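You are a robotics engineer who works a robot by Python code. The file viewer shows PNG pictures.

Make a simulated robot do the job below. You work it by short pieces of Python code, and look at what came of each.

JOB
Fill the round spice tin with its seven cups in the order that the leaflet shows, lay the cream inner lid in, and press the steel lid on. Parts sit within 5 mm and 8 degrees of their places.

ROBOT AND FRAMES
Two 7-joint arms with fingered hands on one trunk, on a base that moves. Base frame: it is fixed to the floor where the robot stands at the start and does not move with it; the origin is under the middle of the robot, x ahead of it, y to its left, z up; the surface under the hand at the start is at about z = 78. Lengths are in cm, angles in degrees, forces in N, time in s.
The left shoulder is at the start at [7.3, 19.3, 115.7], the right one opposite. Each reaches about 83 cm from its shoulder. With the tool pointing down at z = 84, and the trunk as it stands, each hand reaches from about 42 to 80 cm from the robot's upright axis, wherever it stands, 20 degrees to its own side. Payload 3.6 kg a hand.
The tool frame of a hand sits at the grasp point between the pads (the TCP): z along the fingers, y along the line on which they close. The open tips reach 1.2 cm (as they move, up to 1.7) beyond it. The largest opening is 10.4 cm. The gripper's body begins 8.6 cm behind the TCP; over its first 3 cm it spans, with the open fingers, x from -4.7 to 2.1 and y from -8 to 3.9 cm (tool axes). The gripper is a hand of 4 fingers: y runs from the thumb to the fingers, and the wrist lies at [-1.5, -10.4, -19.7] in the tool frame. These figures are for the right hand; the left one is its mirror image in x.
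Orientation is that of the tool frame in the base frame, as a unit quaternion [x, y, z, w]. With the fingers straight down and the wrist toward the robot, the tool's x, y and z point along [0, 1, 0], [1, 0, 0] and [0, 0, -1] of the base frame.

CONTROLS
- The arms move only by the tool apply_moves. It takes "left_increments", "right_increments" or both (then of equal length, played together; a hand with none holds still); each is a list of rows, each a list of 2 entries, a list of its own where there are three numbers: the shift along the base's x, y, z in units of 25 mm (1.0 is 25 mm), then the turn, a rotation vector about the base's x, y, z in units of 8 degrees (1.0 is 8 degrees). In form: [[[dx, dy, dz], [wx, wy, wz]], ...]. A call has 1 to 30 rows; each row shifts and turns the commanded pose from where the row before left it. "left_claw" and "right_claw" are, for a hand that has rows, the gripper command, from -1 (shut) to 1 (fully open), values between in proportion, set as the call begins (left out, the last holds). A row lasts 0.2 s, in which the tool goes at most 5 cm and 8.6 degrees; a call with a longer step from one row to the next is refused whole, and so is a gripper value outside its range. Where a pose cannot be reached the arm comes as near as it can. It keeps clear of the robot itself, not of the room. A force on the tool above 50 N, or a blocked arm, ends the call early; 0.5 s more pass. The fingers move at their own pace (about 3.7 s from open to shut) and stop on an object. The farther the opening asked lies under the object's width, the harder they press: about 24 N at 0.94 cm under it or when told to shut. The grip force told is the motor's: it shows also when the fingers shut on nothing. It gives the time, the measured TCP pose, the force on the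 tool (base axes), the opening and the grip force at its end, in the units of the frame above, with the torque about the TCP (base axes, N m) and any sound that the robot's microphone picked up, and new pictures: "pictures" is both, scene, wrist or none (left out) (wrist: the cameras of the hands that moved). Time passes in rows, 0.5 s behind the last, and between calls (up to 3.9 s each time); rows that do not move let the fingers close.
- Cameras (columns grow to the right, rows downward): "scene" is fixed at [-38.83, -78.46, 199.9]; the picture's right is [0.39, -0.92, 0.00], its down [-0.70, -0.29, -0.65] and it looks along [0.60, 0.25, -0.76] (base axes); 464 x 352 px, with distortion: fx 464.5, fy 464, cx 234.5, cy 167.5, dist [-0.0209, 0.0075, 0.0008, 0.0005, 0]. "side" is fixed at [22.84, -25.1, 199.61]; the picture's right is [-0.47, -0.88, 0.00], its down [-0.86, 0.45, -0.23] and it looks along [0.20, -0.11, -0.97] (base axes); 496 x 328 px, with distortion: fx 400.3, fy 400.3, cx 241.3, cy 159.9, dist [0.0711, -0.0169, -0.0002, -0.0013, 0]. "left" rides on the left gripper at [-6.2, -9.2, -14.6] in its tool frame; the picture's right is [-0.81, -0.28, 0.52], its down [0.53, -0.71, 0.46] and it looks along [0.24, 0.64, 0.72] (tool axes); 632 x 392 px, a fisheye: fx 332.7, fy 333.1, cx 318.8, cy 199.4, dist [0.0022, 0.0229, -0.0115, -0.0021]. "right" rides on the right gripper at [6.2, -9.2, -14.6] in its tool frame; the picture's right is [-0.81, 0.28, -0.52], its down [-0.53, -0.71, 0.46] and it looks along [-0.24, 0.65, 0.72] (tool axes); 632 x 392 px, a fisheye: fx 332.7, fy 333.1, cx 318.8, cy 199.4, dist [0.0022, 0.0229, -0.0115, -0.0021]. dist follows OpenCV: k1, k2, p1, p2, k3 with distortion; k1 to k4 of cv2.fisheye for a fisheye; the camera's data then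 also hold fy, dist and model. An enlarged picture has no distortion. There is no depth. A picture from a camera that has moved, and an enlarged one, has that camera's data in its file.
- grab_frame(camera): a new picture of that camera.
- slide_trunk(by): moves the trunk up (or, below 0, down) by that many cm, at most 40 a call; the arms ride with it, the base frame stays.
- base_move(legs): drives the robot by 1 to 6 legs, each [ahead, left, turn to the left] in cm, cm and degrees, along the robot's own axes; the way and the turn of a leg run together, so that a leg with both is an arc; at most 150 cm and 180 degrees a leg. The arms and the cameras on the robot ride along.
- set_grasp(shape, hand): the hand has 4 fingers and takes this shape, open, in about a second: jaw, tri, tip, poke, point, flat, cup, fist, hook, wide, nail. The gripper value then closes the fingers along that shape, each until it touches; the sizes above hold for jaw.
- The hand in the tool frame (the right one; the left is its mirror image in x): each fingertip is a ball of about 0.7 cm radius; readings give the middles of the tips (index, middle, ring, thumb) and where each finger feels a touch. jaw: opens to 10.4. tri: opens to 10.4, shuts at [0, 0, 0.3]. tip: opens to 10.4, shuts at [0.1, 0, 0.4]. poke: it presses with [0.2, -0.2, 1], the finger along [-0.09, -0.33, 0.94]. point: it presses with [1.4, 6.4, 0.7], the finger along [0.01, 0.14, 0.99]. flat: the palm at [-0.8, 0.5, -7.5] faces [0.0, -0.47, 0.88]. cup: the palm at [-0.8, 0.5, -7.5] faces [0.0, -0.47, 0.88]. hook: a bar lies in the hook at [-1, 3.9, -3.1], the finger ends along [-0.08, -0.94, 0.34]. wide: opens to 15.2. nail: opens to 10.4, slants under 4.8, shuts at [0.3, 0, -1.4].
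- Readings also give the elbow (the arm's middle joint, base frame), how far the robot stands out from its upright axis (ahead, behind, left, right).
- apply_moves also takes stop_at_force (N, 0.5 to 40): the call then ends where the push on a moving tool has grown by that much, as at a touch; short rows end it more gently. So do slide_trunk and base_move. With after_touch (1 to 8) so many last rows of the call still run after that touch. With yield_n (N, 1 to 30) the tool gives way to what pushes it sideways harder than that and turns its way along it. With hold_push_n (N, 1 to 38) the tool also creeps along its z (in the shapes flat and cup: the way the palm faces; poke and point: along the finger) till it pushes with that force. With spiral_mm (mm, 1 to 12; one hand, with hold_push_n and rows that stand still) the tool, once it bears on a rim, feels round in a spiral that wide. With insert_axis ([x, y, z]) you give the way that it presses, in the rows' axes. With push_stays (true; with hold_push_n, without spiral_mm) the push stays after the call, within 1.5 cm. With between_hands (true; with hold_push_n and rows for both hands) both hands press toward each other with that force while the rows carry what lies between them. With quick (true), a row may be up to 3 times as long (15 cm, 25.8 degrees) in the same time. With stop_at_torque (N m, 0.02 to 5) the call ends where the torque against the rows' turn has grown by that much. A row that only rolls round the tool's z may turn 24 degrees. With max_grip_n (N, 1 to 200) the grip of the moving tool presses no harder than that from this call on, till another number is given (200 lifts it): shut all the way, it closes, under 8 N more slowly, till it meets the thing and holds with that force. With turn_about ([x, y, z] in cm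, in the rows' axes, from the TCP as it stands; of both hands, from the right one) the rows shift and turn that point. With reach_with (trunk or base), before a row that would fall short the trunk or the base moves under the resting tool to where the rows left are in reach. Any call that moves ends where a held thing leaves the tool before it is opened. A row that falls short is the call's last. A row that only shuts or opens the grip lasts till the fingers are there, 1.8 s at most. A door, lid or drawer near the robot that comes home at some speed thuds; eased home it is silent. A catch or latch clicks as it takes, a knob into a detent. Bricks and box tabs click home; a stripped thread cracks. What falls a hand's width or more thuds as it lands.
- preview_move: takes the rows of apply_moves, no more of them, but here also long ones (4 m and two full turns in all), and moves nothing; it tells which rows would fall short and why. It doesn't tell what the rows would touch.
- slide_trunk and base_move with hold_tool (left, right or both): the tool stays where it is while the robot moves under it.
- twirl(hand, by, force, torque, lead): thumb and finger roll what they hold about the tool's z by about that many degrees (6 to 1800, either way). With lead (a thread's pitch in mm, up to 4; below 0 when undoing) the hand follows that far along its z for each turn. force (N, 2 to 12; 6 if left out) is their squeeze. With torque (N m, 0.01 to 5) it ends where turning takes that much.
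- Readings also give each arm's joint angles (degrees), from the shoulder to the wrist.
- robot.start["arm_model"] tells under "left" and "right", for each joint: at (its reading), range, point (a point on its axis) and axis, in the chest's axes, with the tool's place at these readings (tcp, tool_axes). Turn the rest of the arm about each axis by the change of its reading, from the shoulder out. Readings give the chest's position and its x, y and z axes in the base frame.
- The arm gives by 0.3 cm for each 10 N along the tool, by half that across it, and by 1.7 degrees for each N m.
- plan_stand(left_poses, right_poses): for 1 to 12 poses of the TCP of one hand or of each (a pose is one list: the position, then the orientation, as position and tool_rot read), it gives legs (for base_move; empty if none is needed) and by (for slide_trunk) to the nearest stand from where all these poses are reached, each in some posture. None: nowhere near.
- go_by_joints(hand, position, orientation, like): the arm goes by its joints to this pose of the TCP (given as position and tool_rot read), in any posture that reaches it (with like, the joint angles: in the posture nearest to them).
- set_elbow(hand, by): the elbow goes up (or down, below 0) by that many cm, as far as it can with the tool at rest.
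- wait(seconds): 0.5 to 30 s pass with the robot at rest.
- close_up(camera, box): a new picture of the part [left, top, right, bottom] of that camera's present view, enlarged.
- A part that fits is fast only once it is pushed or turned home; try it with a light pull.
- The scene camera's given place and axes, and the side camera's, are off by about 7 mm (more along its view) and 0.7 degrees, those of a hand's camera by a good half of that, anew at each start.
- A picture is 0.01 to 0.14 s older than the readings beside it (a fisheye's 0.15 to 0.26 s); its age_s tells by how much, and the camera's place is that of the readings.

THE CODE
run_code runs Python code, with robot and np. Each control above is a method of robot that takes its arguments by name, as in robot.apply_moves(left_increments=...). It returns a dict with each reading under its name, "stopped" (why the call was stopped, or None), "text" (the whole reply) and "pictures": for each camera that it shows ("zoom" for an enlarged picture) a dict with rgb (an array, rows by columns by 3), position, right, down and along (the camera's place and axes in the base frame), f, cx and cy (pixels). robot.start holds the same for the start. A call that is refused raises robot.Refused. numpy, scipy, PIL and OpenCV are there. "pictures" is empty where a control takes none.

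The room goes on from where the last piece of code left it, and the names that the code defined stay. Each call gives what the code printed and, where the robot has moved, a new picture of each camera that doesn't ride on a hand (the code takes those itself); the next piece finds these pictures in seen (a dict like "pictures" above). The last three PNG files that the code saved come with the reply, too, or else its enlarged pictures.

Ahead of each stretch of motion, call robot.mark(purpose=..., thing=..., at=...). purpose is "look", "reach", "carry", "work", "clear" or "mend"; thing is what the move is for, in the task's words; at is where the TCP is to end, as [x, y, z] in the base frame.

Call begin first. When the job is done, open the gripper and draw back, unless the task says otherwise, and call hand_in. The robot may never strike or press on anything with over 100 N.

Request:
begin()

```text
The code runs in /workdir/runs/start0.
t: 0.0
left_position: [44.84, 18.28, 92.28]
left_tool_rot: [0.707, 0.708, 0.0, 0.0]
left_contact_force: [0.2, 0.3, -0.3]
left_wrist_torque: [-0.03, -0.01, 0.01]
left_gripper_width: 10.38
left_gripper_force: 0.0
left_shape: jaw
left_fingertips: [[-0.53, 5.76, 0.24], [1.12, 5.86, 0.44], [2.82, 6.0, 0.03], [-0.07, -5.89, 0.19]]
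left_joint angles: [51.2, 30.8, -15.3, 137.2, 26.0, -110.7, 34.5]
left_elbow: [19.99, 34.74, 91.23]
right_position: [46.64, -23.49, 99.14]
right_tool_rot: [0.707, 0.707, 0.0, 0.0]
right_contact_force: [-0.7, 0.3, -0.2]
right_wrist_torque: [0.01, 0.02, 0.05]
right_gripper_width: 10.39
right_gripper_force: 0.0
right_shape: jaw
right_fingertips: [[0.62, 5.83, 0.23], [-1.09, 5.89, 0.44], [-2.89, 5.94, 0.06], [0.04, -5.9, 0.23]]
right_joint angles: [70.6, 57.0, -24.9, 132.4, -126.7, 99.1, -131.9]
right_elbow: [21.06, -44.92, 103.83]
trunk travel left (down, up): [-39.0, 14.6]
robot x, y, heading: [-0.12, -0.09, 0.1]
stands out: [54.2, 26.1, 41.6, 52.5]
chest position: [5.57, -0.03, 116.51]
chest axes: [[0.8745, 0.0, -0.4851], [0.0, 1.0, 0.0], [0.4851, 0.0, 0.8745]]
at 0 s; pictures: scene, side
```

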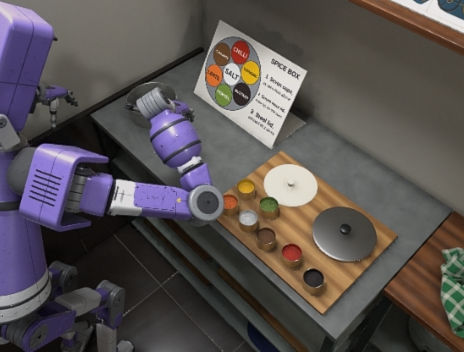

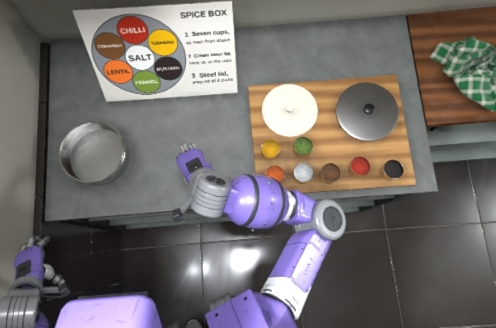

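```python
from PIL import Image
import cv2, json
print(robot.start.keys())
print(robot.start['arm_model'])
def save(p,name):
    Image.fromarray(np.asarray(p['rgb']).astype(np.uint8)).save(name)
r=robot.close_up(camera='side',box=[70,0,245,110]); save(r['pictures']['zoom'],'a.png'); print({k:v for k,v in r['pictures']['zoom'].items() if k!='rgb'}, r['pictures']['zoom']['rgb'].shape); ZL=r['pictures']['zoom']
r=robot.close_up(camera='side',box=[245,70,420,200]); save(r['pictures']['zoom'],'b.png'); ZB=r['pictures']['zoom']
r=robot.close_up(camera='side',box=[45,110,145,195]); save(r['pictures']['zoom'],'c.png'); ZT=r['pictures']['zoom']
print(r['text'])
```

```text
dict_keys(['stopped', 'text', 't', 'left_position', 'left_tool_rot', 'left_contact_force', 'left_wrist_torque', 'left_gripper_width', 'left_gripper_force', 'left_shape', 'left_fingertips', 'left_joint angles', 'left_elbow', 'right_position', 'right_tool_rot', 'right_contact_force', 'right_wrist_torque', 'right_gripper_width', 'right_gripper_force', 'right_shape', 'right_fingertips', 'right_joint angles', 'right_elbow', 'trunk travel left (down, up)', 'robot x, y, heading', 'stands out', 'chest position', 'chest axes', 'pictures', 'arm_model'])
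{'left': {'at': [51.24, 30.78, -15.29, 137.16, 26.0, -110.69, 34.46], 'range': [[-66.0, 170.0], [-23.0, 147.0], [-147.0, 147.0], [2.0, 144.0], [-164.0, 164.0], [-115.0, 115.0], [-172.0, 172.0]], 'point': [[2.0, 12.46, 0.0], [2.0, 19.26, 0.0], [8.27, 24.05, -5.03], [24.97, 34.57, -14.83], [27.73, 30.22, -6.65], [27.55, 19.85, 9.96], [32.58, 19.85, 7.73]], 'axis': [[0.0, -1.0, 0.0], [0.626, 0.0, 0.7798], [-0.67, -0.5117, 0.5378], [0.2199, -0.8287, -0.5146], [0.0091, 0.5292, -0.8484], [-0.23, -0.8246, -0.5168], [-0.9136, 0.0, 0.4066]], 'slides': [False, False, False, False, False, False, False], 'tcp': [46.25, 18.35, -2.22], 'tool_axes': [[-0.0001, 1.0, -0.0001], [0.8745, 0.0001, 0.4849], [0.4849, -0.0001, -0.8745]]}, 'right': {'at': [70.59, 57.04, -24.94, 132.4, -126.68, 99.1, -131.91], 'range': [[-66.0, 170.0], [-23.0, 147.0], [-147.0, 147.0], [2.0, 144.0], [-164.0, 164.0], [-115.0, 115.0], [-172.0, 172.0]], 'point': [[2.0, -12.46, 0.0], [2.0, -19.26, 0.0], [6.8, -27.12, -1.69], [19.86, -44.77, -3.49], [23.35, -39.35, 3.71], [25.76, -24.95, 16.77], [30.78, -24.95, 14.54]], 'axis': [[0.0, -1.0, 0.0], [-0.3324, 0.0, -0.9431], [0.5131, -0.8391, -0.1808], [-0.5774, -0.4933, 0.6506], [0.123, 0.7352, 0.6666], [-0.3024, 0.6676, -0.6804], [0.9139, 0.0002, -0.406]], 'slides': [False, False, False, False, False, False, False], 'tcp': [44.46, -23.45, 4.59], 'tool_axes': [[-0.0003, 1.0, -0.0004], [0.8743, 0.0005, 0.4855], [0.4855, -0.0002, -0.8743]]}}
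{'position': array([ 22.84, -25.1 , 199.61]), 'right': array([-0.4659, -0.8849,  0.    ]), 'down': array([-0.8612,  0.4534, -0.2295]), 'along': array([ 0.2031, -0.1069, -0.9733]), 'f': 1150.5, 'cx': 485.1, 'cy': 460.0, 'age_s': 0.117} (324, 496, 3)
3.83 times; it has an f, cx and cy of its own
at 0 s; pictures: a.png, b.png, c.png
```

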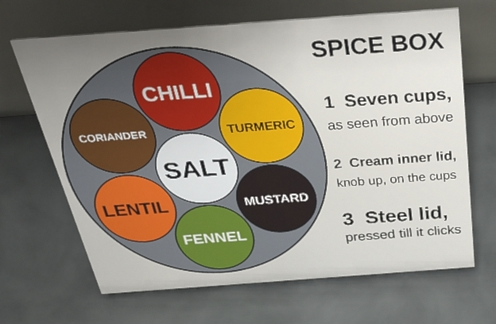

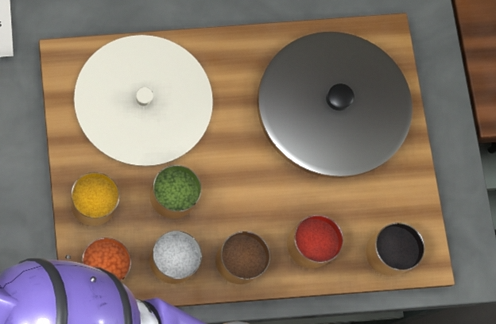

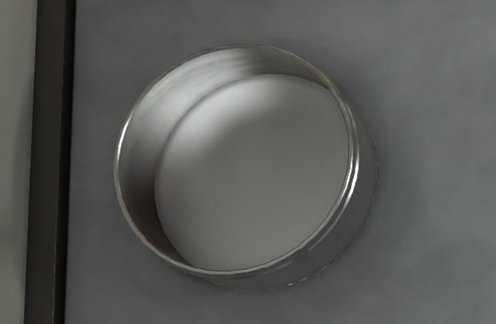

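```python
def zoom(cam,box,name=None):
    r=robot.close_up(camera=cam,box=box); p=r['pictures']['zoom']
    if name: save(p,name)
    return p
def up(p,name,s=2):
    im=Image.fromarray(np.asarray(p['rgb']).astype(np.uint8)); im.resize((im.width*s,im.height*s),Image.LANCZOS).save(name)
SC=zoom('scene',[215,170,345,300]); up(SC,'a.png')
r=robot.grab_frame(camera='right'); print(r.keys()); RW=r['pictures']['right']; up(RW,'b.png'); print({k:v for k,v in RW.items() if k!='rgb'})
r=robot.grab_frame(camera='left'); LW=r['pictures']['left']; up(LW,'c.png')
print({k:v for k,v in robot.start['pictures']['side'].items() if k!='rgb'})
```

```text
dict_keys(['stopped', 'text', 'taken', 'pictures'])
{'position': array([ 37.54, -17.23, 113.66]), 'right': array([ 0.2747, -0.8104,  0.5175]), 'down': array([-0.7137, -0.5324, -0.455 ]), 'along': array([ 0.6443, -0.2444, -0.7247]), 'f': 332.7, 'cx': 318.8, 'cy': 199.4, 'fy': 333.1, 'dist': array([ 0.0022,  0.0229, -0.0115, -0.0021]), 'model': 'fisheye', 'age_s': 0.184}
{'position': array([ 22.84, -25.1 , 199.61]), 'right': array([-0.4659, -0.8849,  0.    ]), 'down': array([-0.8612,  0.4534, -0.2295]), 'along': array([ 0.2031, -0.1069, -0.9733]), 'f': 400.3, 'cx': 241.3, 'cy': 159.9, 'fy': 400.3, 'dist': array([ 0.0711, -0.0169, -0.0002, -0.0013,  0.    ]), 'model': 'radial', 'age_s': 0.117}
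at 0 s; pictures: a.png, b.png, c.png
```

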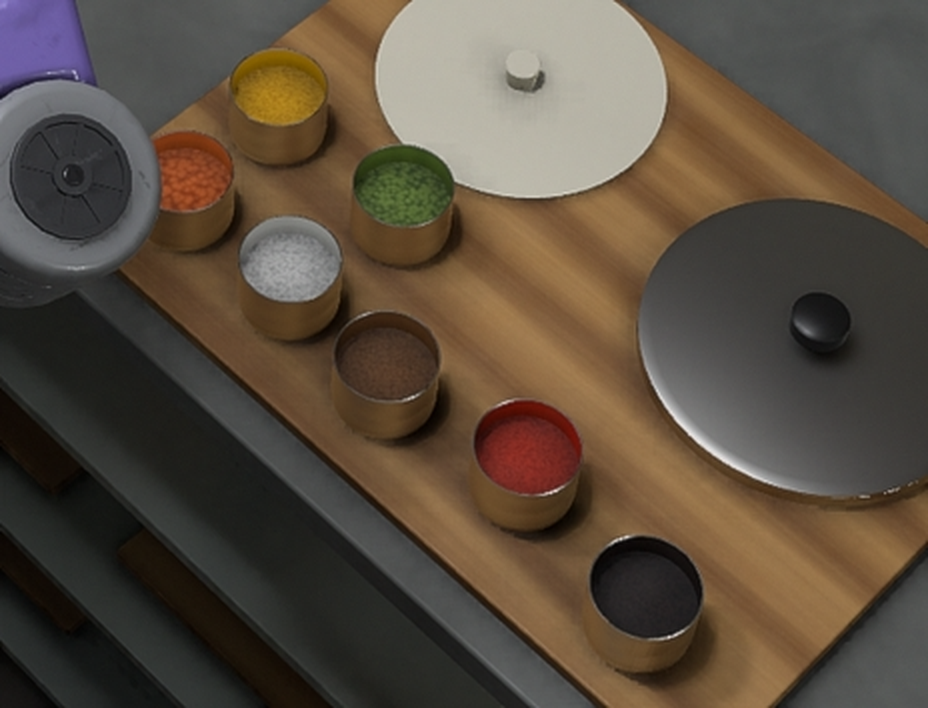

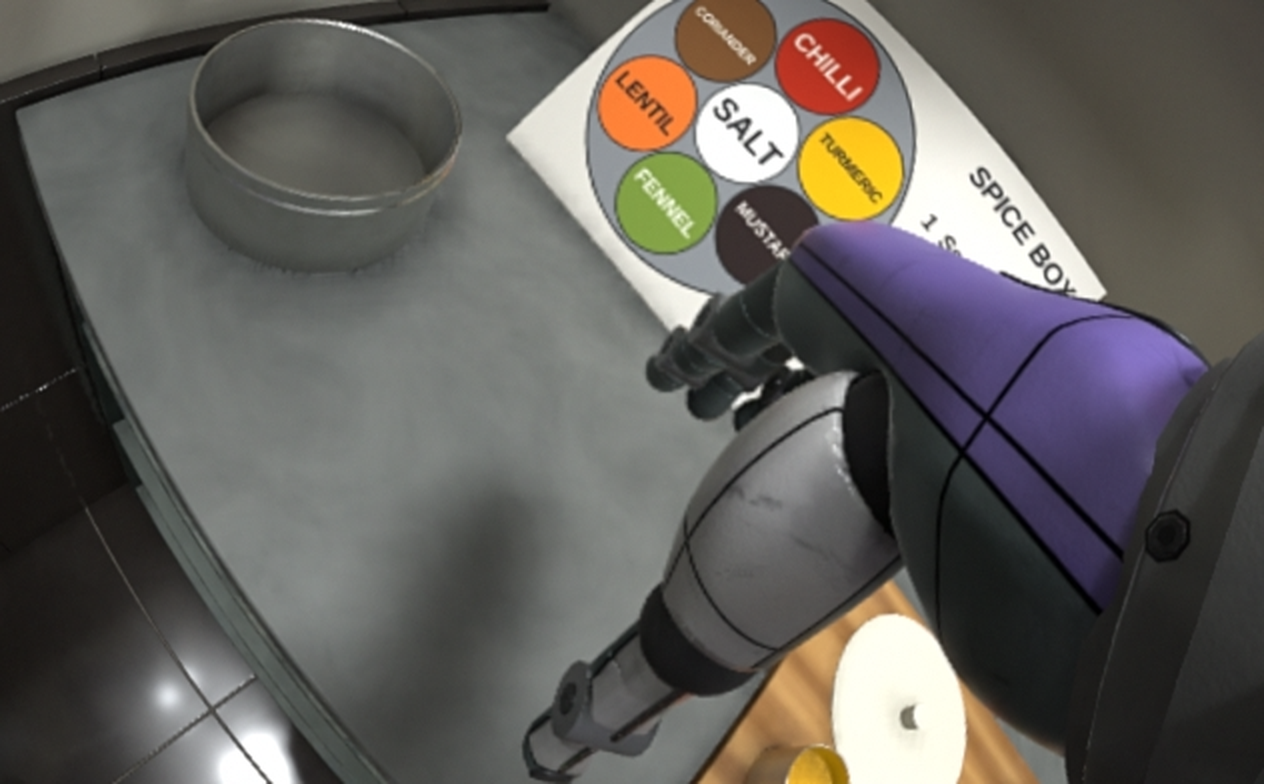

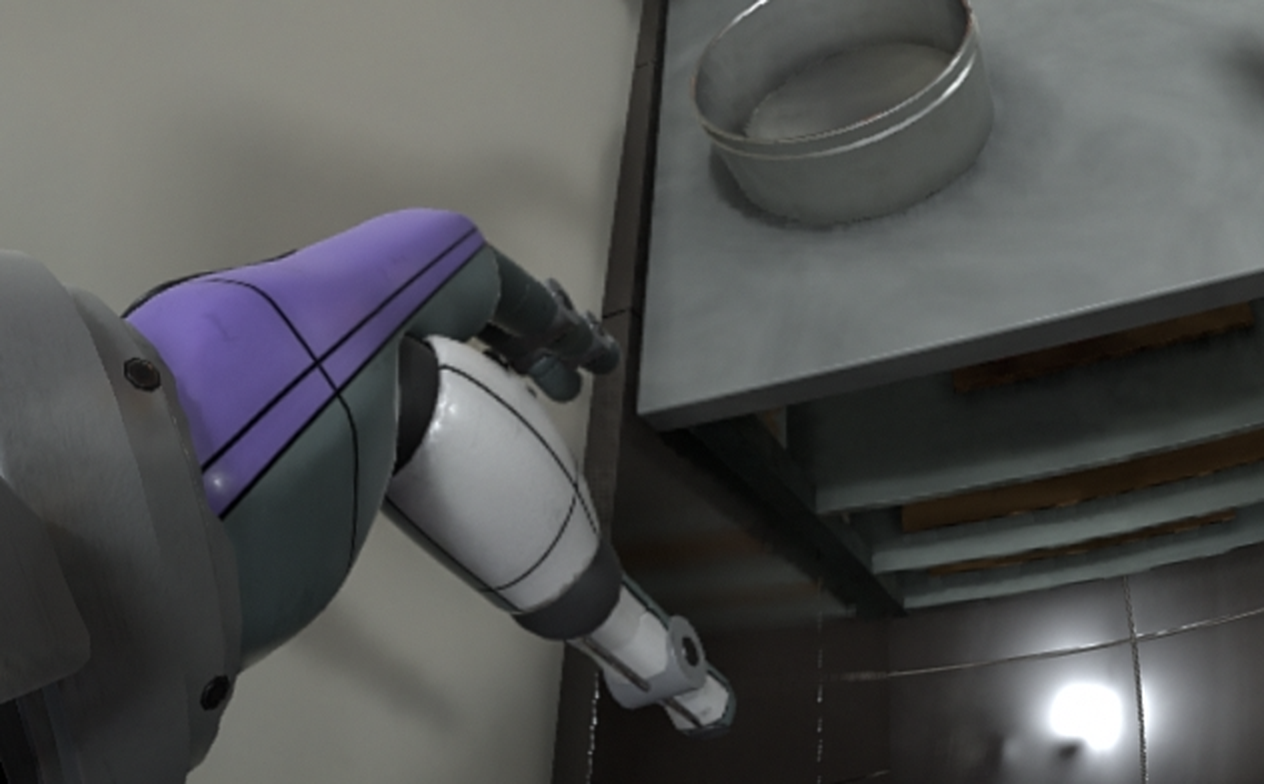

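```python
from scipy.spatial.transform import Rotation as Rot
from scipy.optimize import least_squares
from scipy import ndimage as ndi
def camR(p): return np.array([p['right'],p['down'],p['along']],float)
def proj(p,X):
    X=np.atleast_2d(np.asarray(X,float)); c=(X-np.asarray(p['position']))@camR(p).T
    fx=p['f']; fy=p.get('fy',fx)
    m=p.get('model'); d=p.get('dist')
    if m=='fisheye':
        r=np.hypot(c[:,0],c[:,1]); th=np.arctan2(r,c[:,2]); td=th*(1+d[0]*th**2+d[1]*th**4+d[2]*th**6+d[3]*th**8)
        x=c[:,0]/np.maximum(r,1e-9)*td; y=c[:,1]/np.maximum(r,1e-9)*td
    else:
        x=c[:,0]/c[:,2]; y=c[:,1]/c[:,2]
        if d is not None:
            r2=x*x+y*y; k=1+d[0]*r2+d[1]*r2**2+d[4]*r2**3
            x,y=x*k+2*d[2]*x*y+d[3]*(r2+2*x*x), y*k+d[2]*(r2+2*y*y)+2*d[3]*x*y
    return np.stack([fx*x+p['cx'],fy*y+p['cy']],1)
def ray(p,uv):
    uv=np.atleast_2d(np.asarray(uv,float)); fx=p['f']; fy=p.get('fy',fx)
    x=(uv[:,0]-p['cx'])/fx; y=(uv[:,1]-p['cy'])/fy
    m=p.get('model'); d=p.get('dist')
    if m=='fisheye':
        td=np.hypot(x,y); th=td.copy()
        for _ in range(20): th=td/(1+d[0]*th**2+d[1]*th**4+d[2]*th**6+d[3]*th**8)
        c=np.stack([x/np.maximum(td,1e-9)*np.sin(th),y/np.maximum(td,1e-9)*np.sin(th),np.cos(th)],1)
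    else:
        if d is not None:
            q=cv2.undistortPoints(np.stack([x,y],1).reshape(-1,1,2),np.eye(3),np.asarray(d,float)).reshape(-1,2); x,y=q[:,0],q[:,1]
        c=np.stack([x,y,np.ones_like(x)],1); c/=np.linalg.norm(c,axis=1,keepdims=True)
    return c@camR(p)
def onz(p,uv,z):
    d=ray(p,uv); o=np.asarray(p['position']); return o+d*((z-o[2])/d[:,2])[:,None]
def tri(obs):
    A=np.zeros((3,3));b=np.zeros(3);L=[]
    for p,uv in obs:
        d=ray(p,uv)[0];o=np.asarray(p['position']);M=np.eye(3)-np.outer(d,d);A+=M;b+=M@o;L.append((M,o))
    X=np.linalg.solve(A,b); return X,[round(float(np.linalg.norm(M@(X-o))),2) for M,o in L]
np.set_printoptions(precision=2,suppress=True,linewidth=160)
pts={'turmeric':((95,194),(279,87)),'fennel':((177,187),(403,184)),'lentil':((107,259),(185,171)),'salt':((177,254),(291,258)),'coriander':((245,255),(387,356)),'chilli':((319,238),(527,447)),'mustard':((400,246),(646,586)),'creamknob':((144,95),(522,63)),'steelknob':((340,96),(820,317))}
for k,(a,b) in pts.items(): print(k,*tri([(ZB,a),(SC,np.array(b)/2)]))
for z in (78,):
    S=robot.start['pictures']['side']
    print('table',onz(S,[(45,221),(438,191),(405,15),(50,40)],z))
    print('leaflet',onz(S,[(106,101),(238,92)],z))
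print(onz(ZT,[(233,157)],85))
Z1=zoom('side',[255,130,335,185]);up(Z1,'a.png')
Z2=zoom('scene',[120,70,190,125]);up(Z2,'b.png')
Z3=zoom('scene',[300,195,390,270]);up(Z3,'c.png')
```

```text
turmeric [ 46.01 -47.02  84.23] [0.16, 0.16]
fennel [ 42.18 -56.06  84.37] [0.16, 0.16]
lentil [ 38.38 -44.42  84.27] [0.22, 0.22]
salt [ 35.13 -52.06  84.27] [0.13, 0.13]
coriander [ 31.32 -59.09  84.19] [0.13, 0.13]
chilli [ 28.96 -67.77  84.27] [0.2, 0.2]
mustard [ 23.71 -75.71  84.29] [0.17, 0.17]
creamknob [ 54.86 -59.04  82.  ] [0.07, 0.07]
steelknob [ 43.1  -79.81  83.55] [0.09, 0.09]
table [[  58.83   21.6    78.  ]
 [  11.97  -86.58   78.  ]
 [  66.74 -110.17   78.  ]
 [ 113.23   -1.77   78.  ]]
leaflet [[ 85.51  -9.18  78.  ]
 [ 68.74 -48.06  78.  ]]
[[69.5  -0.13 85.  ]]
at 0 s; pictures: a.png, b.png, c.png
```

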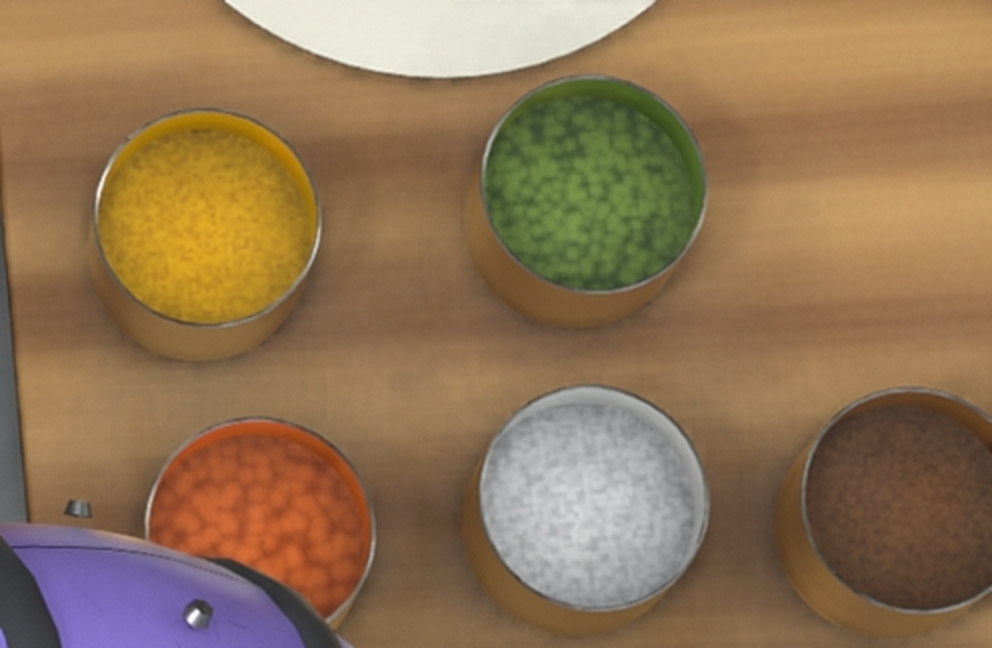

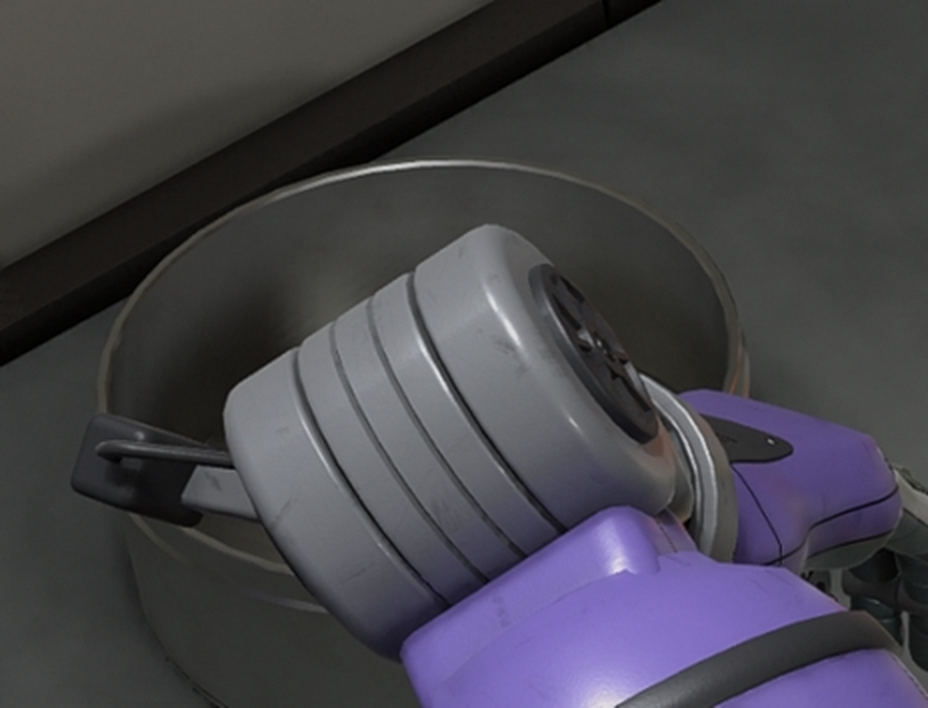

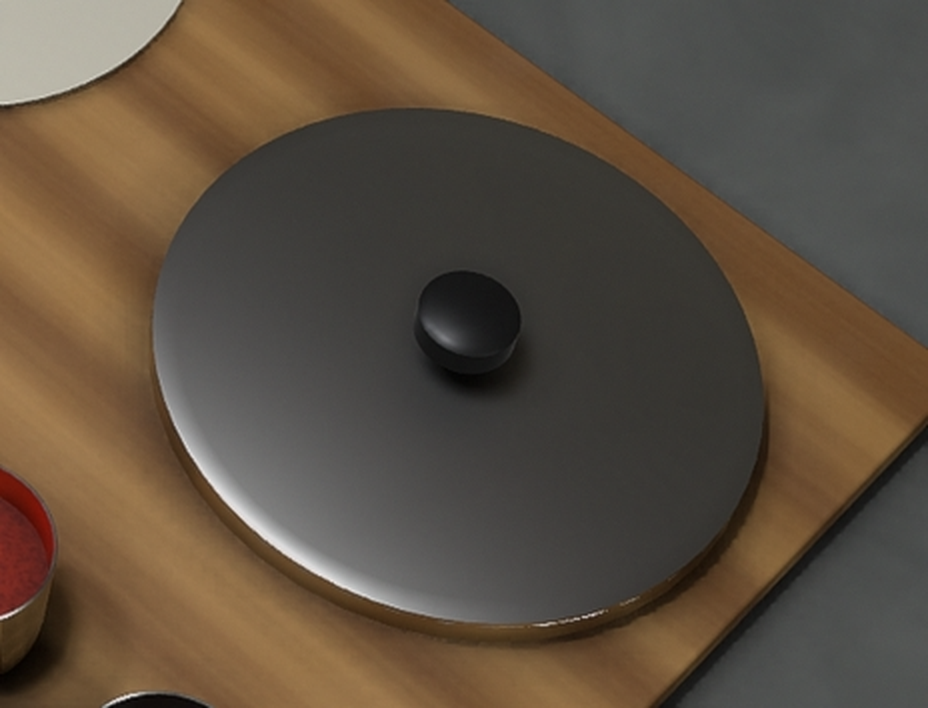

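```python
TR=zoom('right',[70,0,250,145]);up(TR,'a.png')
TL=zoom('left',[330,0,520,125]);up(TL,'b.png')
ZT=zoom('side',[50,115,140,190]);up(ZT,'c.png')
for p in (TR,TL,ZT): print({k:v for k,v in p.items() if k!='rgb'},p['rgb'].shape)
```

```text
{'position': array([ 37.54, -17.23, 113.66]), 'right': array([ 0.27, -0.81,  0.52]), 'down': array([-0.71, -0.53, -0.46]), 'along': array([ 0.64, -0.24, -0.72]), 'f': 722.9, 'cx': 784.9, 'cy': 690.4, 'age_s': 0.184} (632, 632, 3)
{'position': array([ 35.74,  12.23, 106.92]), 'right': array([-0.27, -0.81, -0.52]), 'down': array([-0.71,  0.53, -0.45]), 'along': array([ 0.64,  0.24, -0.73]), 'f': 826.7, 'cx': -28.6, 'cy': 736.6, 'age_s': 0.203} (632, 632, 3)
{'position': array([ 22.84, -25.1 , 199.61]), 'right': array([-0.47, -0.88,  0.  ]), 'down': array([-0.86,  0.45, -0.23]), 'along': array([ 0.2 , -0.11, -0.97]), 'f': 1741.2, 'cx': 876.0, 'cy': 194.0, 'age_s': 0.117} (324, 496, 3)
at 0 s; pictures: a.png, b.png, c.png
```

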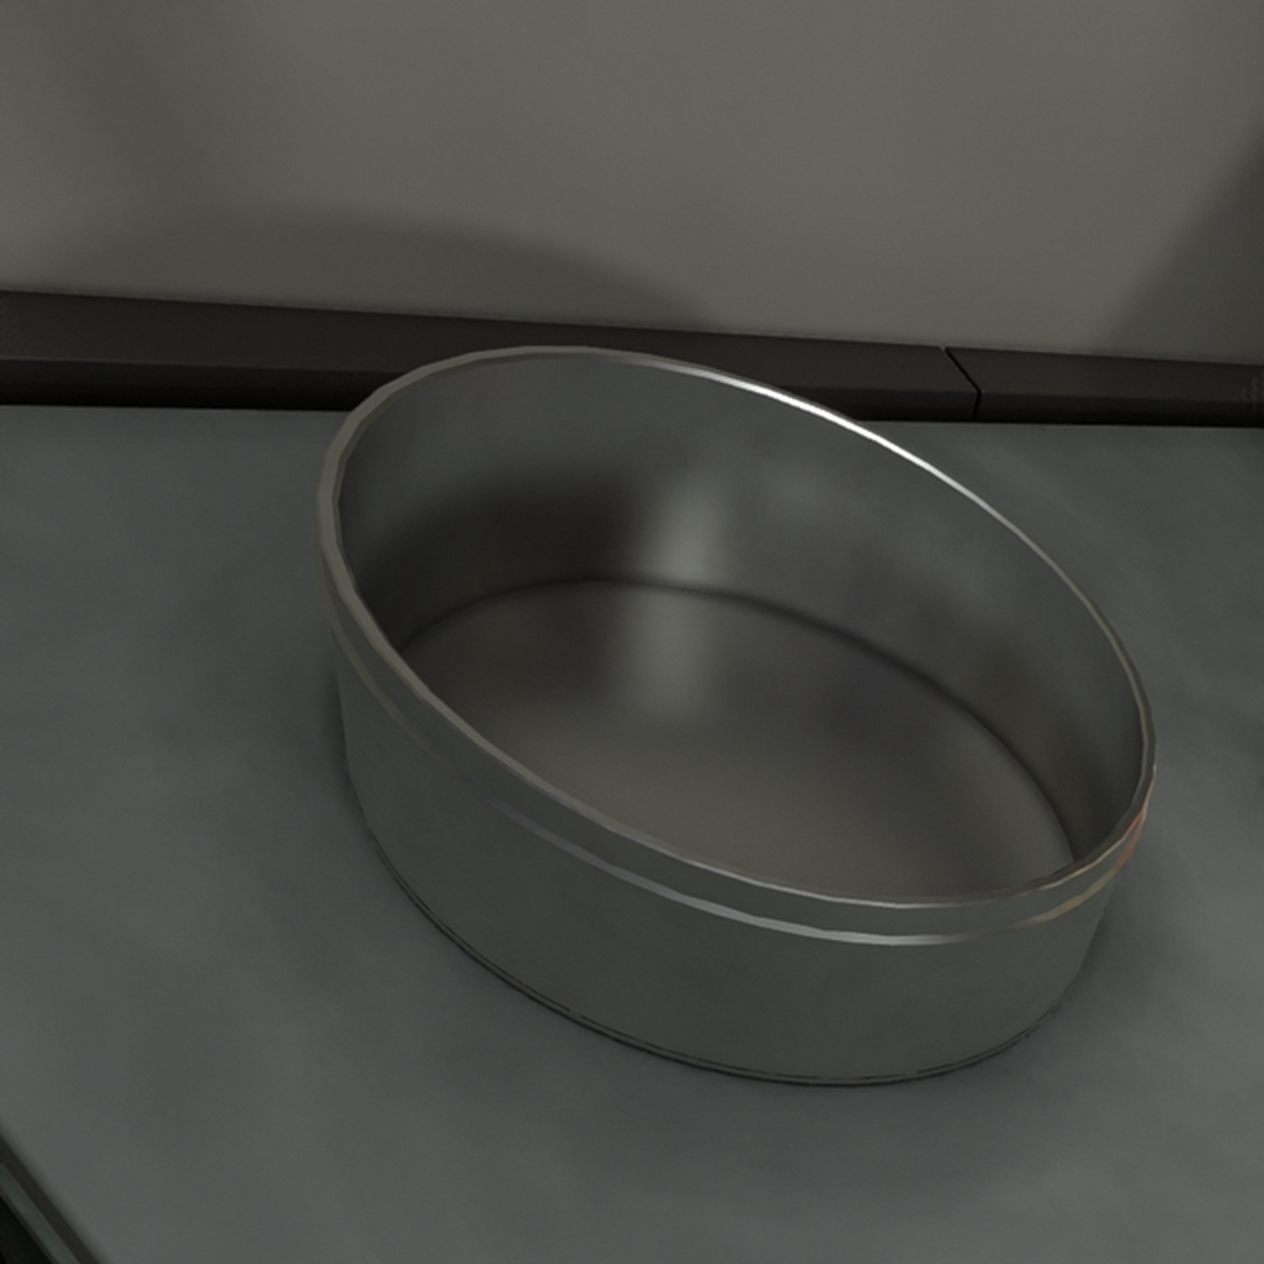

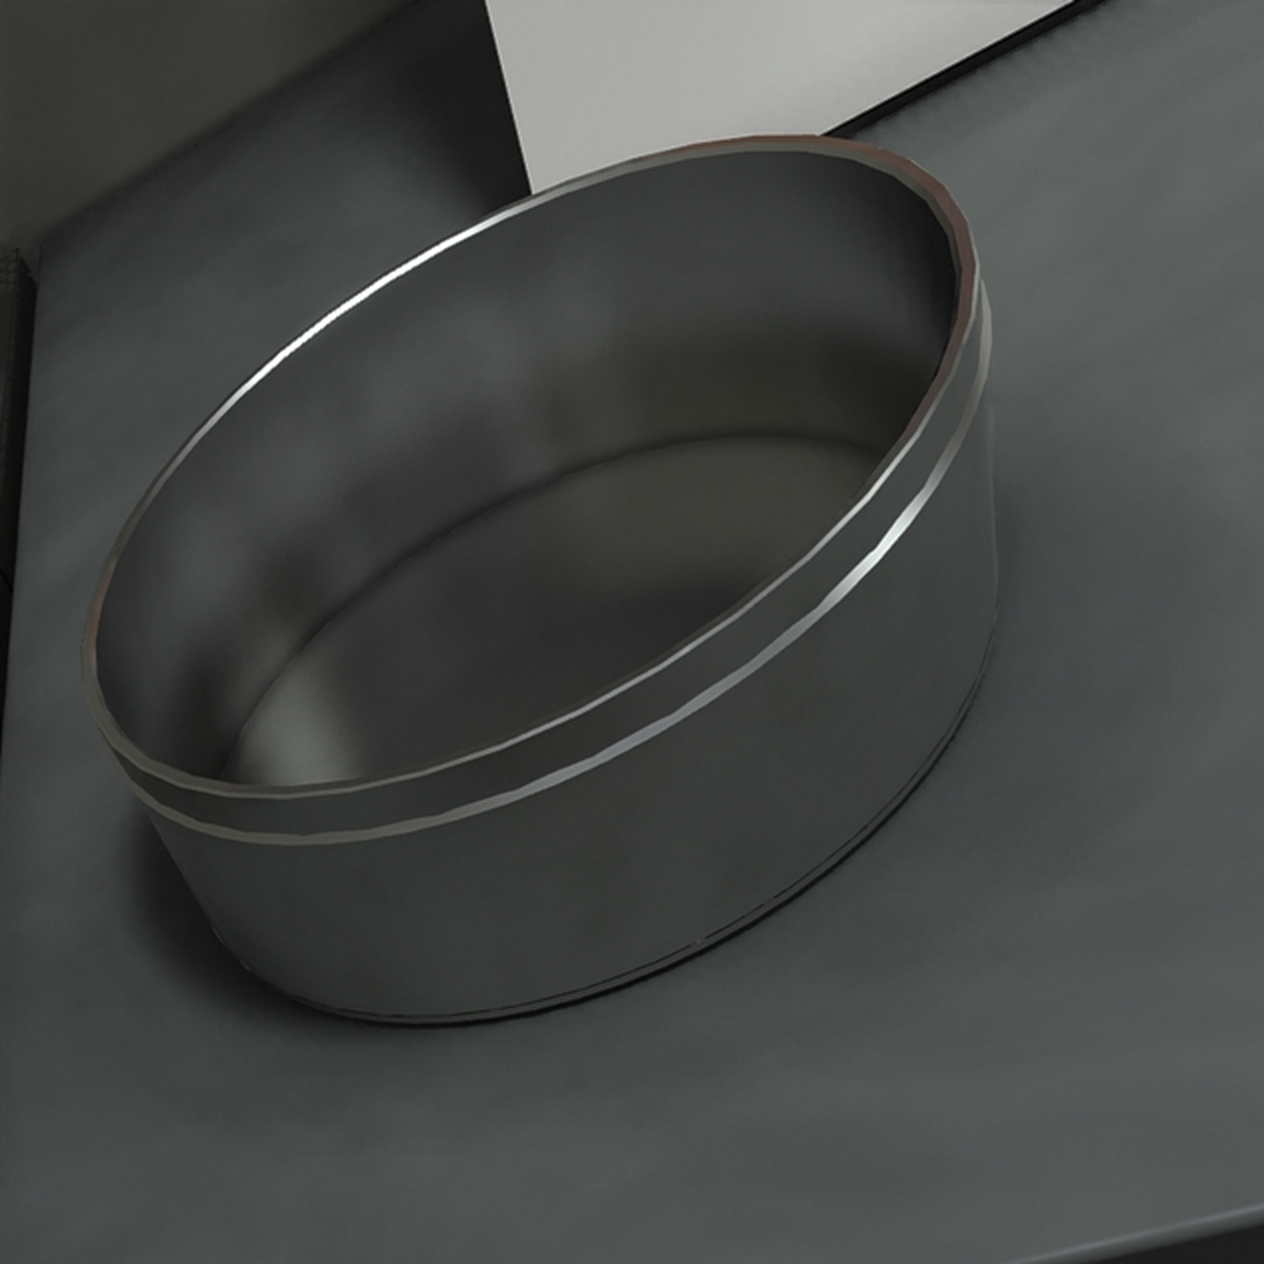

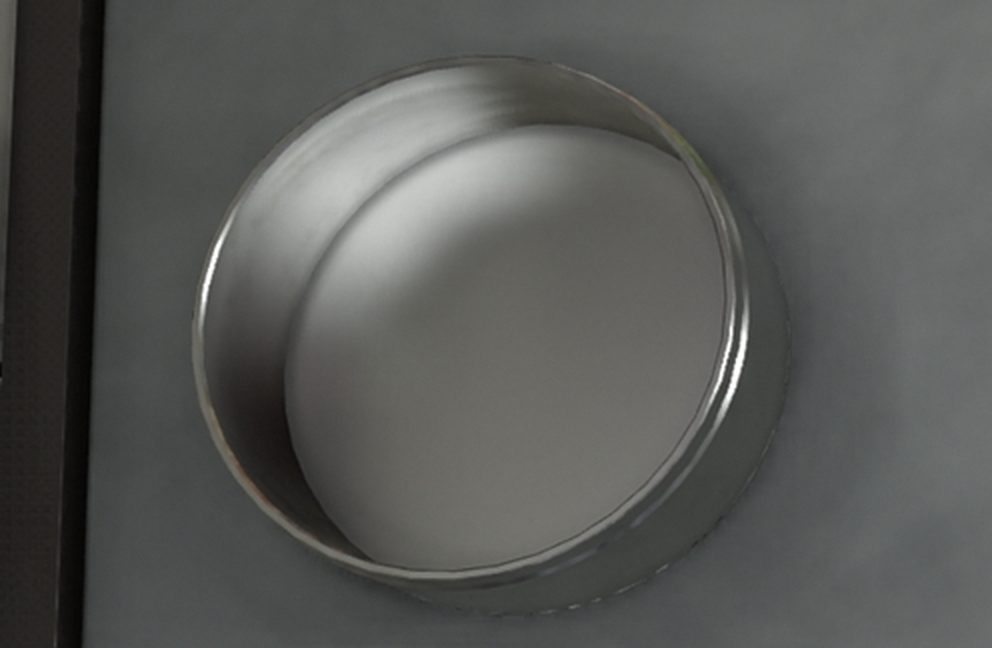

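```python
def h(P,s=2): return (np.array(P,float)+0.5)/s-0.5
def fitcirc(obs,x0,fix={}):
    names=['x','y','z','r']; free=[i for i,n in enumerate(names) if n not in fix]
    def full(v):
        q=np.array(x0,float)
        for n,val in fix.items(): q[names.index(n)]=val
        q[free]=v; return q
    def res(v):
        q=full(v); o=[]
        for p,uv in obs:
            X=onz(p,uv,q[2]); o.append(np.hypot(X[:,0]-q[0],X[:,1]-q[1])-q[3])
        return np.concatenate(o)
    s=least_squares(res,np.array(x0,float)[free],loss='soft_l1',f_scale=0.05); return full(s.x),round(float(np.sqrt(np.mean(s.fun**2))),3)
rimR=h([(560,351),(700,372),(800,404),(900,452),(1000,518),(1090,607),(1140,695),(1149,760),(1125,835),(1040,886),(920,902),(800,892),(680,856),(560,797),(450,720),(370,630),(328,510),(345,435),(420,378)])
rimL=h([(780,143),(660,158),(520,207),(400,271),(300,341),(200,433),(125,535),(90,640),(105,725),(170,775),(260,791),(400,775),(560,715),(700,636),(820,545),(900,450),(950,350),(968,270),(940,200),(870,155)])
rimS=h([(490,61),(400,75),(300,130),(232,215),(203,300),(200,380),(240,475),(320,545),(430,575),(530,563),(620,515),(700,425),(730,340),(725,230),(680,150),(600,85)])
for o in ([(TR,rimR),(TL,rimL)],[(TR,rimR),(TL,rimL),(ZT,rimS)],[(TR,rimR),(ZT,rimS)],[(TL,rimL),(ZT,rimS)]):
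    print(fitcirc(o,[69,0,85,9]))
for o in [(TR,rimR),(TL,rimL),(ZT,rimS)]: print('z85',fitcirc([o],[69,0,85,9],{'z':85}))
footR=h([(380,855),(440,930),(520,990),(620,1042),(720,1072),(830,1087),(940,1074),(1020,1042)])
footL=h([(290,1000),(350,1018),(430,1025),(530,1013),(640,978),(750,923),(850,852),(930,770),(975,695)])
footS=h([(790,350),(775,430),(720,525),(660,572),(570,607),(500,614)])
print('foot',fitcirc([(TR,footR),(TL,footL),(ZT,footS)],[69,0,78,9]))
flR=h([(420,635),(500,595),(600,582),(720,595),(830,630),(940,690),(1020,765),(1065,835)])
flL=h([(235,745),(290,660),(380,575),(480,510),(600,462),(720,435),(820,438),(870,450)])
flS=h([(670,155),(600,130),(540,124),(460,142),(380,190),(315,270),(286,370),(300,470),(350,540)])
print('floor',fitcirc([(TR,flR),(TL,flL),(ZT,flS)],[69,0,78,9]))
# cups
tur=h([(205,110),(130,135),(97,210),(125,285),(215,324),(290,295),(319,225),(290,145)])
fen=h([(590,76),(515,108),(483,180),(510,255),(595,292),(675,260),(707,190),(675,110)])
for P in (tur,fen): print(fitcirc([(Z1,P)],[45,-50,84.25,2.5],{'z':84.25}))
for k,P in {'chilli':[(527,399),(472,445),(527,496),(582,450),(490,412),(568,418)],'must':[(645,535),(589,585),(648,638),(704,590)]}.items(): print(k,fitcirc([(SC,h(P))],[29,-68,84.25,2.5],{'z':84.25}))
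q,_=fitcirc([(SC,h([(527,399),(472,445),(527,496),(582,450),(490,412),(568,418)]))],[29,-68,84.25,2.5],{'z':84.25})
print('cup foot',fitcirc([(SC,h([(480,508),(500,526),(527,532),(555,523),(572,505)]))],[29,-68,80,2.5],{'x':q[0],'y':q[1]}))
st=h([(410,107),(250,160),(170,250),(153,330),(200,470),(320,575),(500,626),(650,590),(740,500),(765,400),(720,265),(590,150)])
stS=[(335,32),(259,100),(335,176),(412,105),(281,52),(390,53),(390,154),(281,153)]
print('steel',fitcirc([(Z3,st),(ZB,stS)],[43,-80,81,9]))
cr=h([(375,75),(390,25),(400,140),(470,187),(540,197),(620,170),(667,90),(645,25)])
crS=[(143,35),(74,100),(143,165),(213,100)]
print('cream',fitcirc([(SC,cr),(ZB,crS)],[55,-59,80,8]))
print(tri([(ZB,(454,285)),(robot.start['pictures']['scene'],(323,313))]))
print(tri([(S,(438,191)),(robot.start['pictures']['scene'],(333,340))]))
```

```text
(array([70.2 ,  0.32, 85.53,  9.  ]), 0.332)
(array([69.27, -0.11, 85.9 ,  8.96]), 0.439)
(array([68.91, -0.4 , 86.22,  8.9 ]), 0.077)
(array([69.74,  0.5 , 85.9 ,  8.83]), 0.567)
z85 (array([70.28,  0.42, 85.  ,  9.26]), 0.042)
z85 (array([71.3 ,  0.14, 85.  ,  9.2 ]), 0.042)
z85 (array([69.42, -0.23, 85.  ,  9.05]), 0.031)
foot (array([69.8 , -0.07, 79.69,  9.91]), 0.343)
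floor (array([69.41, -0.11, 79.43,  8.57]), 0.365)
(array([ 46.  , -47.11,  84.25,   2.82]), 0.038)
(array([ 42.19, -56.17,  84.25,   2.83]), 0.031)
chilli (array([ 28.82, -67.63,  84.25,   2.85]), 0.042)
must (array([ 23.62, -75.58,  84.25,   2.84]), 0.022)
cup foot (array([ 28.82, -67.63,  80.63,   2.92]), 0.073)
steel (array([ 42.97, -79.87,  81.32,   9.57]), 0.17)
cream (array([ 54.75, -59.07,  80.69,   8.75]), 0.092)
(array([ 16.75, -80.79,  80.25]), [0.01, 0.01])
(array([ 11.71, -85.63,  78.94]), [0.56, 0.56])
at 0 s; pictures: none, as the robot has not moved
```

```python
st0=robot.start
def pose(r,hand='right'): return np.array(r[hand+'_position'],float),Rot.from_quat(r[hand+'_tool_rot'])
def tips(r,hand='right'):
    p,R=pose(r,hand); return p+R.apply(np.array(r[hand+'_fingertips'],float))
def draw(p,name,pts=(),circs=(),s=2,gain=1.0):
    im=np.asarray(p['rgb']).astype(np.float32); im=(255*(im/255)**(1/gain)).astype(np.uint8)
    im=cv2.resize(im,None,fx=s,fy=s,interpolation=cv2.INTER_CUBIC)
    for X in pts:
        u=(proj(p,X)[0]+0.5)*s-0.5
        if np.all(np.abs(u)<1e4): cv2.drawMarker(im,(int(round(u[0])),int(round(u[1]))),(255,0,0),cv2.MARKER_CROSS,10,1)
    for c in circs:
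        a=np.linspace(0,2*np.pi,72,endpoint=False); X=np.stack([c[0]+c[3]*np.cos(a),c[1]+c[3]*np.sin(a),np.full_like(a,c[2])],1)
        for u in (proj(p,X)+0.5)*s-0.5:
            if np.all(np.abs(u)<1e4): cv2.circle(im,(int(round(u[0]*16)),int(round(u[1]*16))),16,(0,255,255),-1,cv2.LINE_AA,4)
    Image.fromarray(im).save(name)
SCN=st0['pictures']['scene']
print(proj(SCN,tips(st0,'left')),proj(SCN,tips(st0)),proj(S,tips(st0,'left')),proj(S,tips(st0)))
H1=zoom('scene',[25,68,105,128]);draw(H1,'a.png',tips(st0,'left'),gain=1.5)
H2=zoom('side',[0,220,90,290]);draw(H2,'b.png',tips(st0,'left'),gain=1.5)
H3=zoom('side',[150,130,240,190]);draw(H3,'c.png',tips(st0),gain=1.5)
print('wall',onz(S,[(37,230),(42,100)],0))
```

```text
[[ 77.4  104.93]
 [ 73.75 103.95]
 [ 69.6  101.55]
 [ 55.53 126.47]] [[183.47 118.43]
 [188.5  120.26]
 [193.67 120.83]
 [167.41 144.16]] [[ 44.99 237.84]
 [ 39.04 240.63]
 [ 31.62 243.32]
 [ 60.04 280.16]] [[180.31 154.5 ]
 [186.28 151.53]
 [192.26 147.87]
 [202.58 193.25]]
wall [[ 79.64  56.41   0.  ]
 [141.19  29.86   0.  ]]
at 0 s; pictures: a.png, b.png, c.png
```

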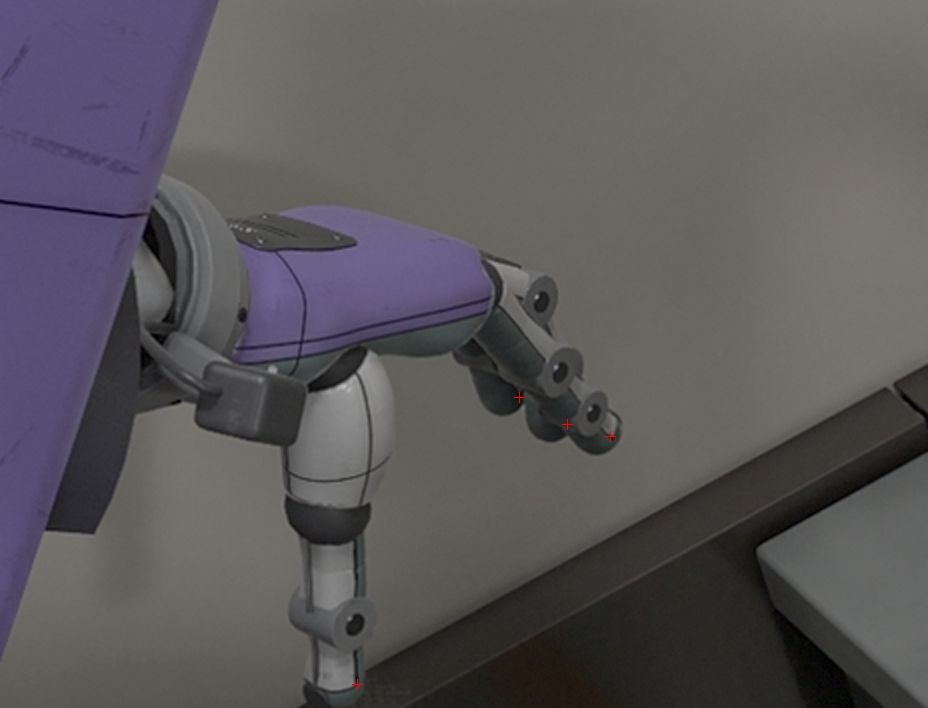

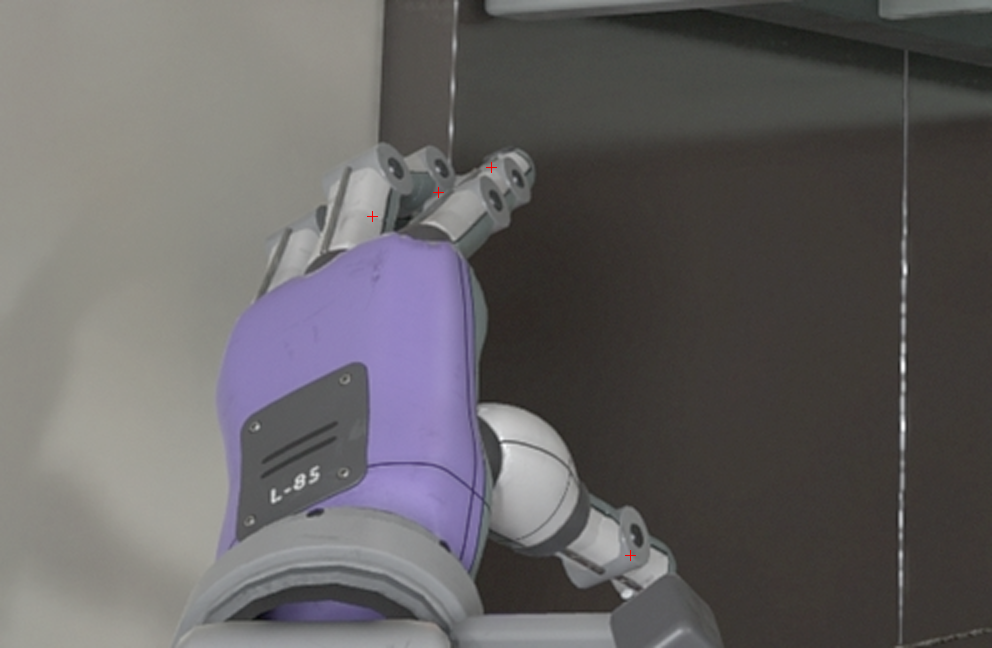

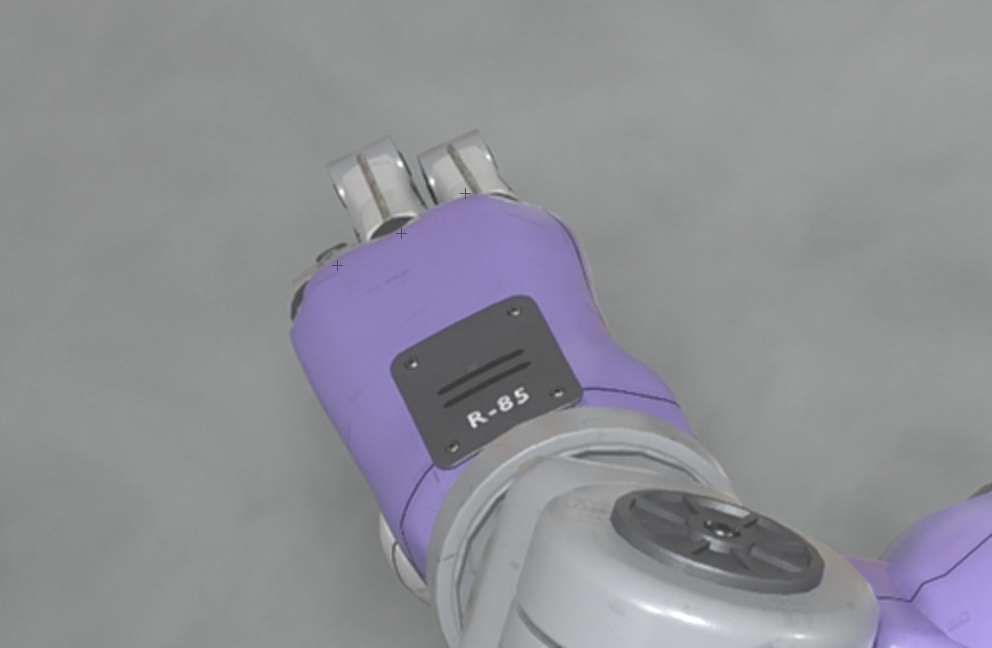

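```python
robot.mark(purpose='reach',thing='first spice cup',at=[24,-75,92])
r=robot.set_grasp(shape='tip',hand='right'); print(r['text']); cur=r
RW2=robot.grab_frame(camera='right')['pictures']['right']; draw(RW2,'a.png',tips(r),gain=1.3)
H4=zoom('right',[230,110,480,392]);draw(H4,'b.png',tips(r),gain=1.6)
H5=zoom('scene',[140,90,220,150]);draw(H5,'c.png',tips(r),gain=1.6)
```

```text
t: 0.9
left_position: [44.84, 18.29, 92.28]
left_tool_rot: [0.707, 0.708, 0.0, 0.0]
left_contact_force: [0.0, 0.0, 0.4]
left_wrist_torque: [-0.03, 0.0, 0.02]
left_gripper_width: 10.38
left_gripper_force: 0.2
left_shape: jaw
left_fingertips: [[-0.53, 5.76, 0.24], [1.12, 5.86, 0.44], [2.82, 6.0, 0.03], [-0.07, -5.89, 0.19]]
left_joint angles: [51.2, 30.8, -15.3, 137.2, 26.0, -110.7, 34.5]
left_elbow: [19.99, 34.74, 91.23]
right_position: [46.64, -23.49, 99.15]
right_tool_rot: [0.707, 0.707, 0.0, 0.0]
right_contact_force: [0.5, 0.4, 0.9]
right_wrist_torque: [0.03, -0.01, 0.05]
right_gripper_width: 10.33
right_gripper_force: 0.0
right_shape: tip
right_fingertips: [[0.01, 5.76, 0.3], [-0.88, -0.4, -4.31], [-2.53, -0.7, -5.02], [0.04, -5.9, 0.23]]
right_joint angles: [70.6, 57.0, -24.9, 132.4, -126.7, 99.1, -131.9]
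right_elbow: [21.06, -44.92, 103.83]
trunk travel left (down, up): [-39.0, 14.6]
robot x, y, heading: [-0.12, -0.09, 0.1]
stands out: [53.3, 26.1, 41.6, 52.5]
chest position: [5.57, -0.03, 116.51]
chest axes: [[0.8745, 0.0, -0.4851], [0.0, 1.0, 0.0], [0.4851, 0.0, 0.8745]]
at 1 s; pictures: scene, side, a.png, b.png, c.png
```

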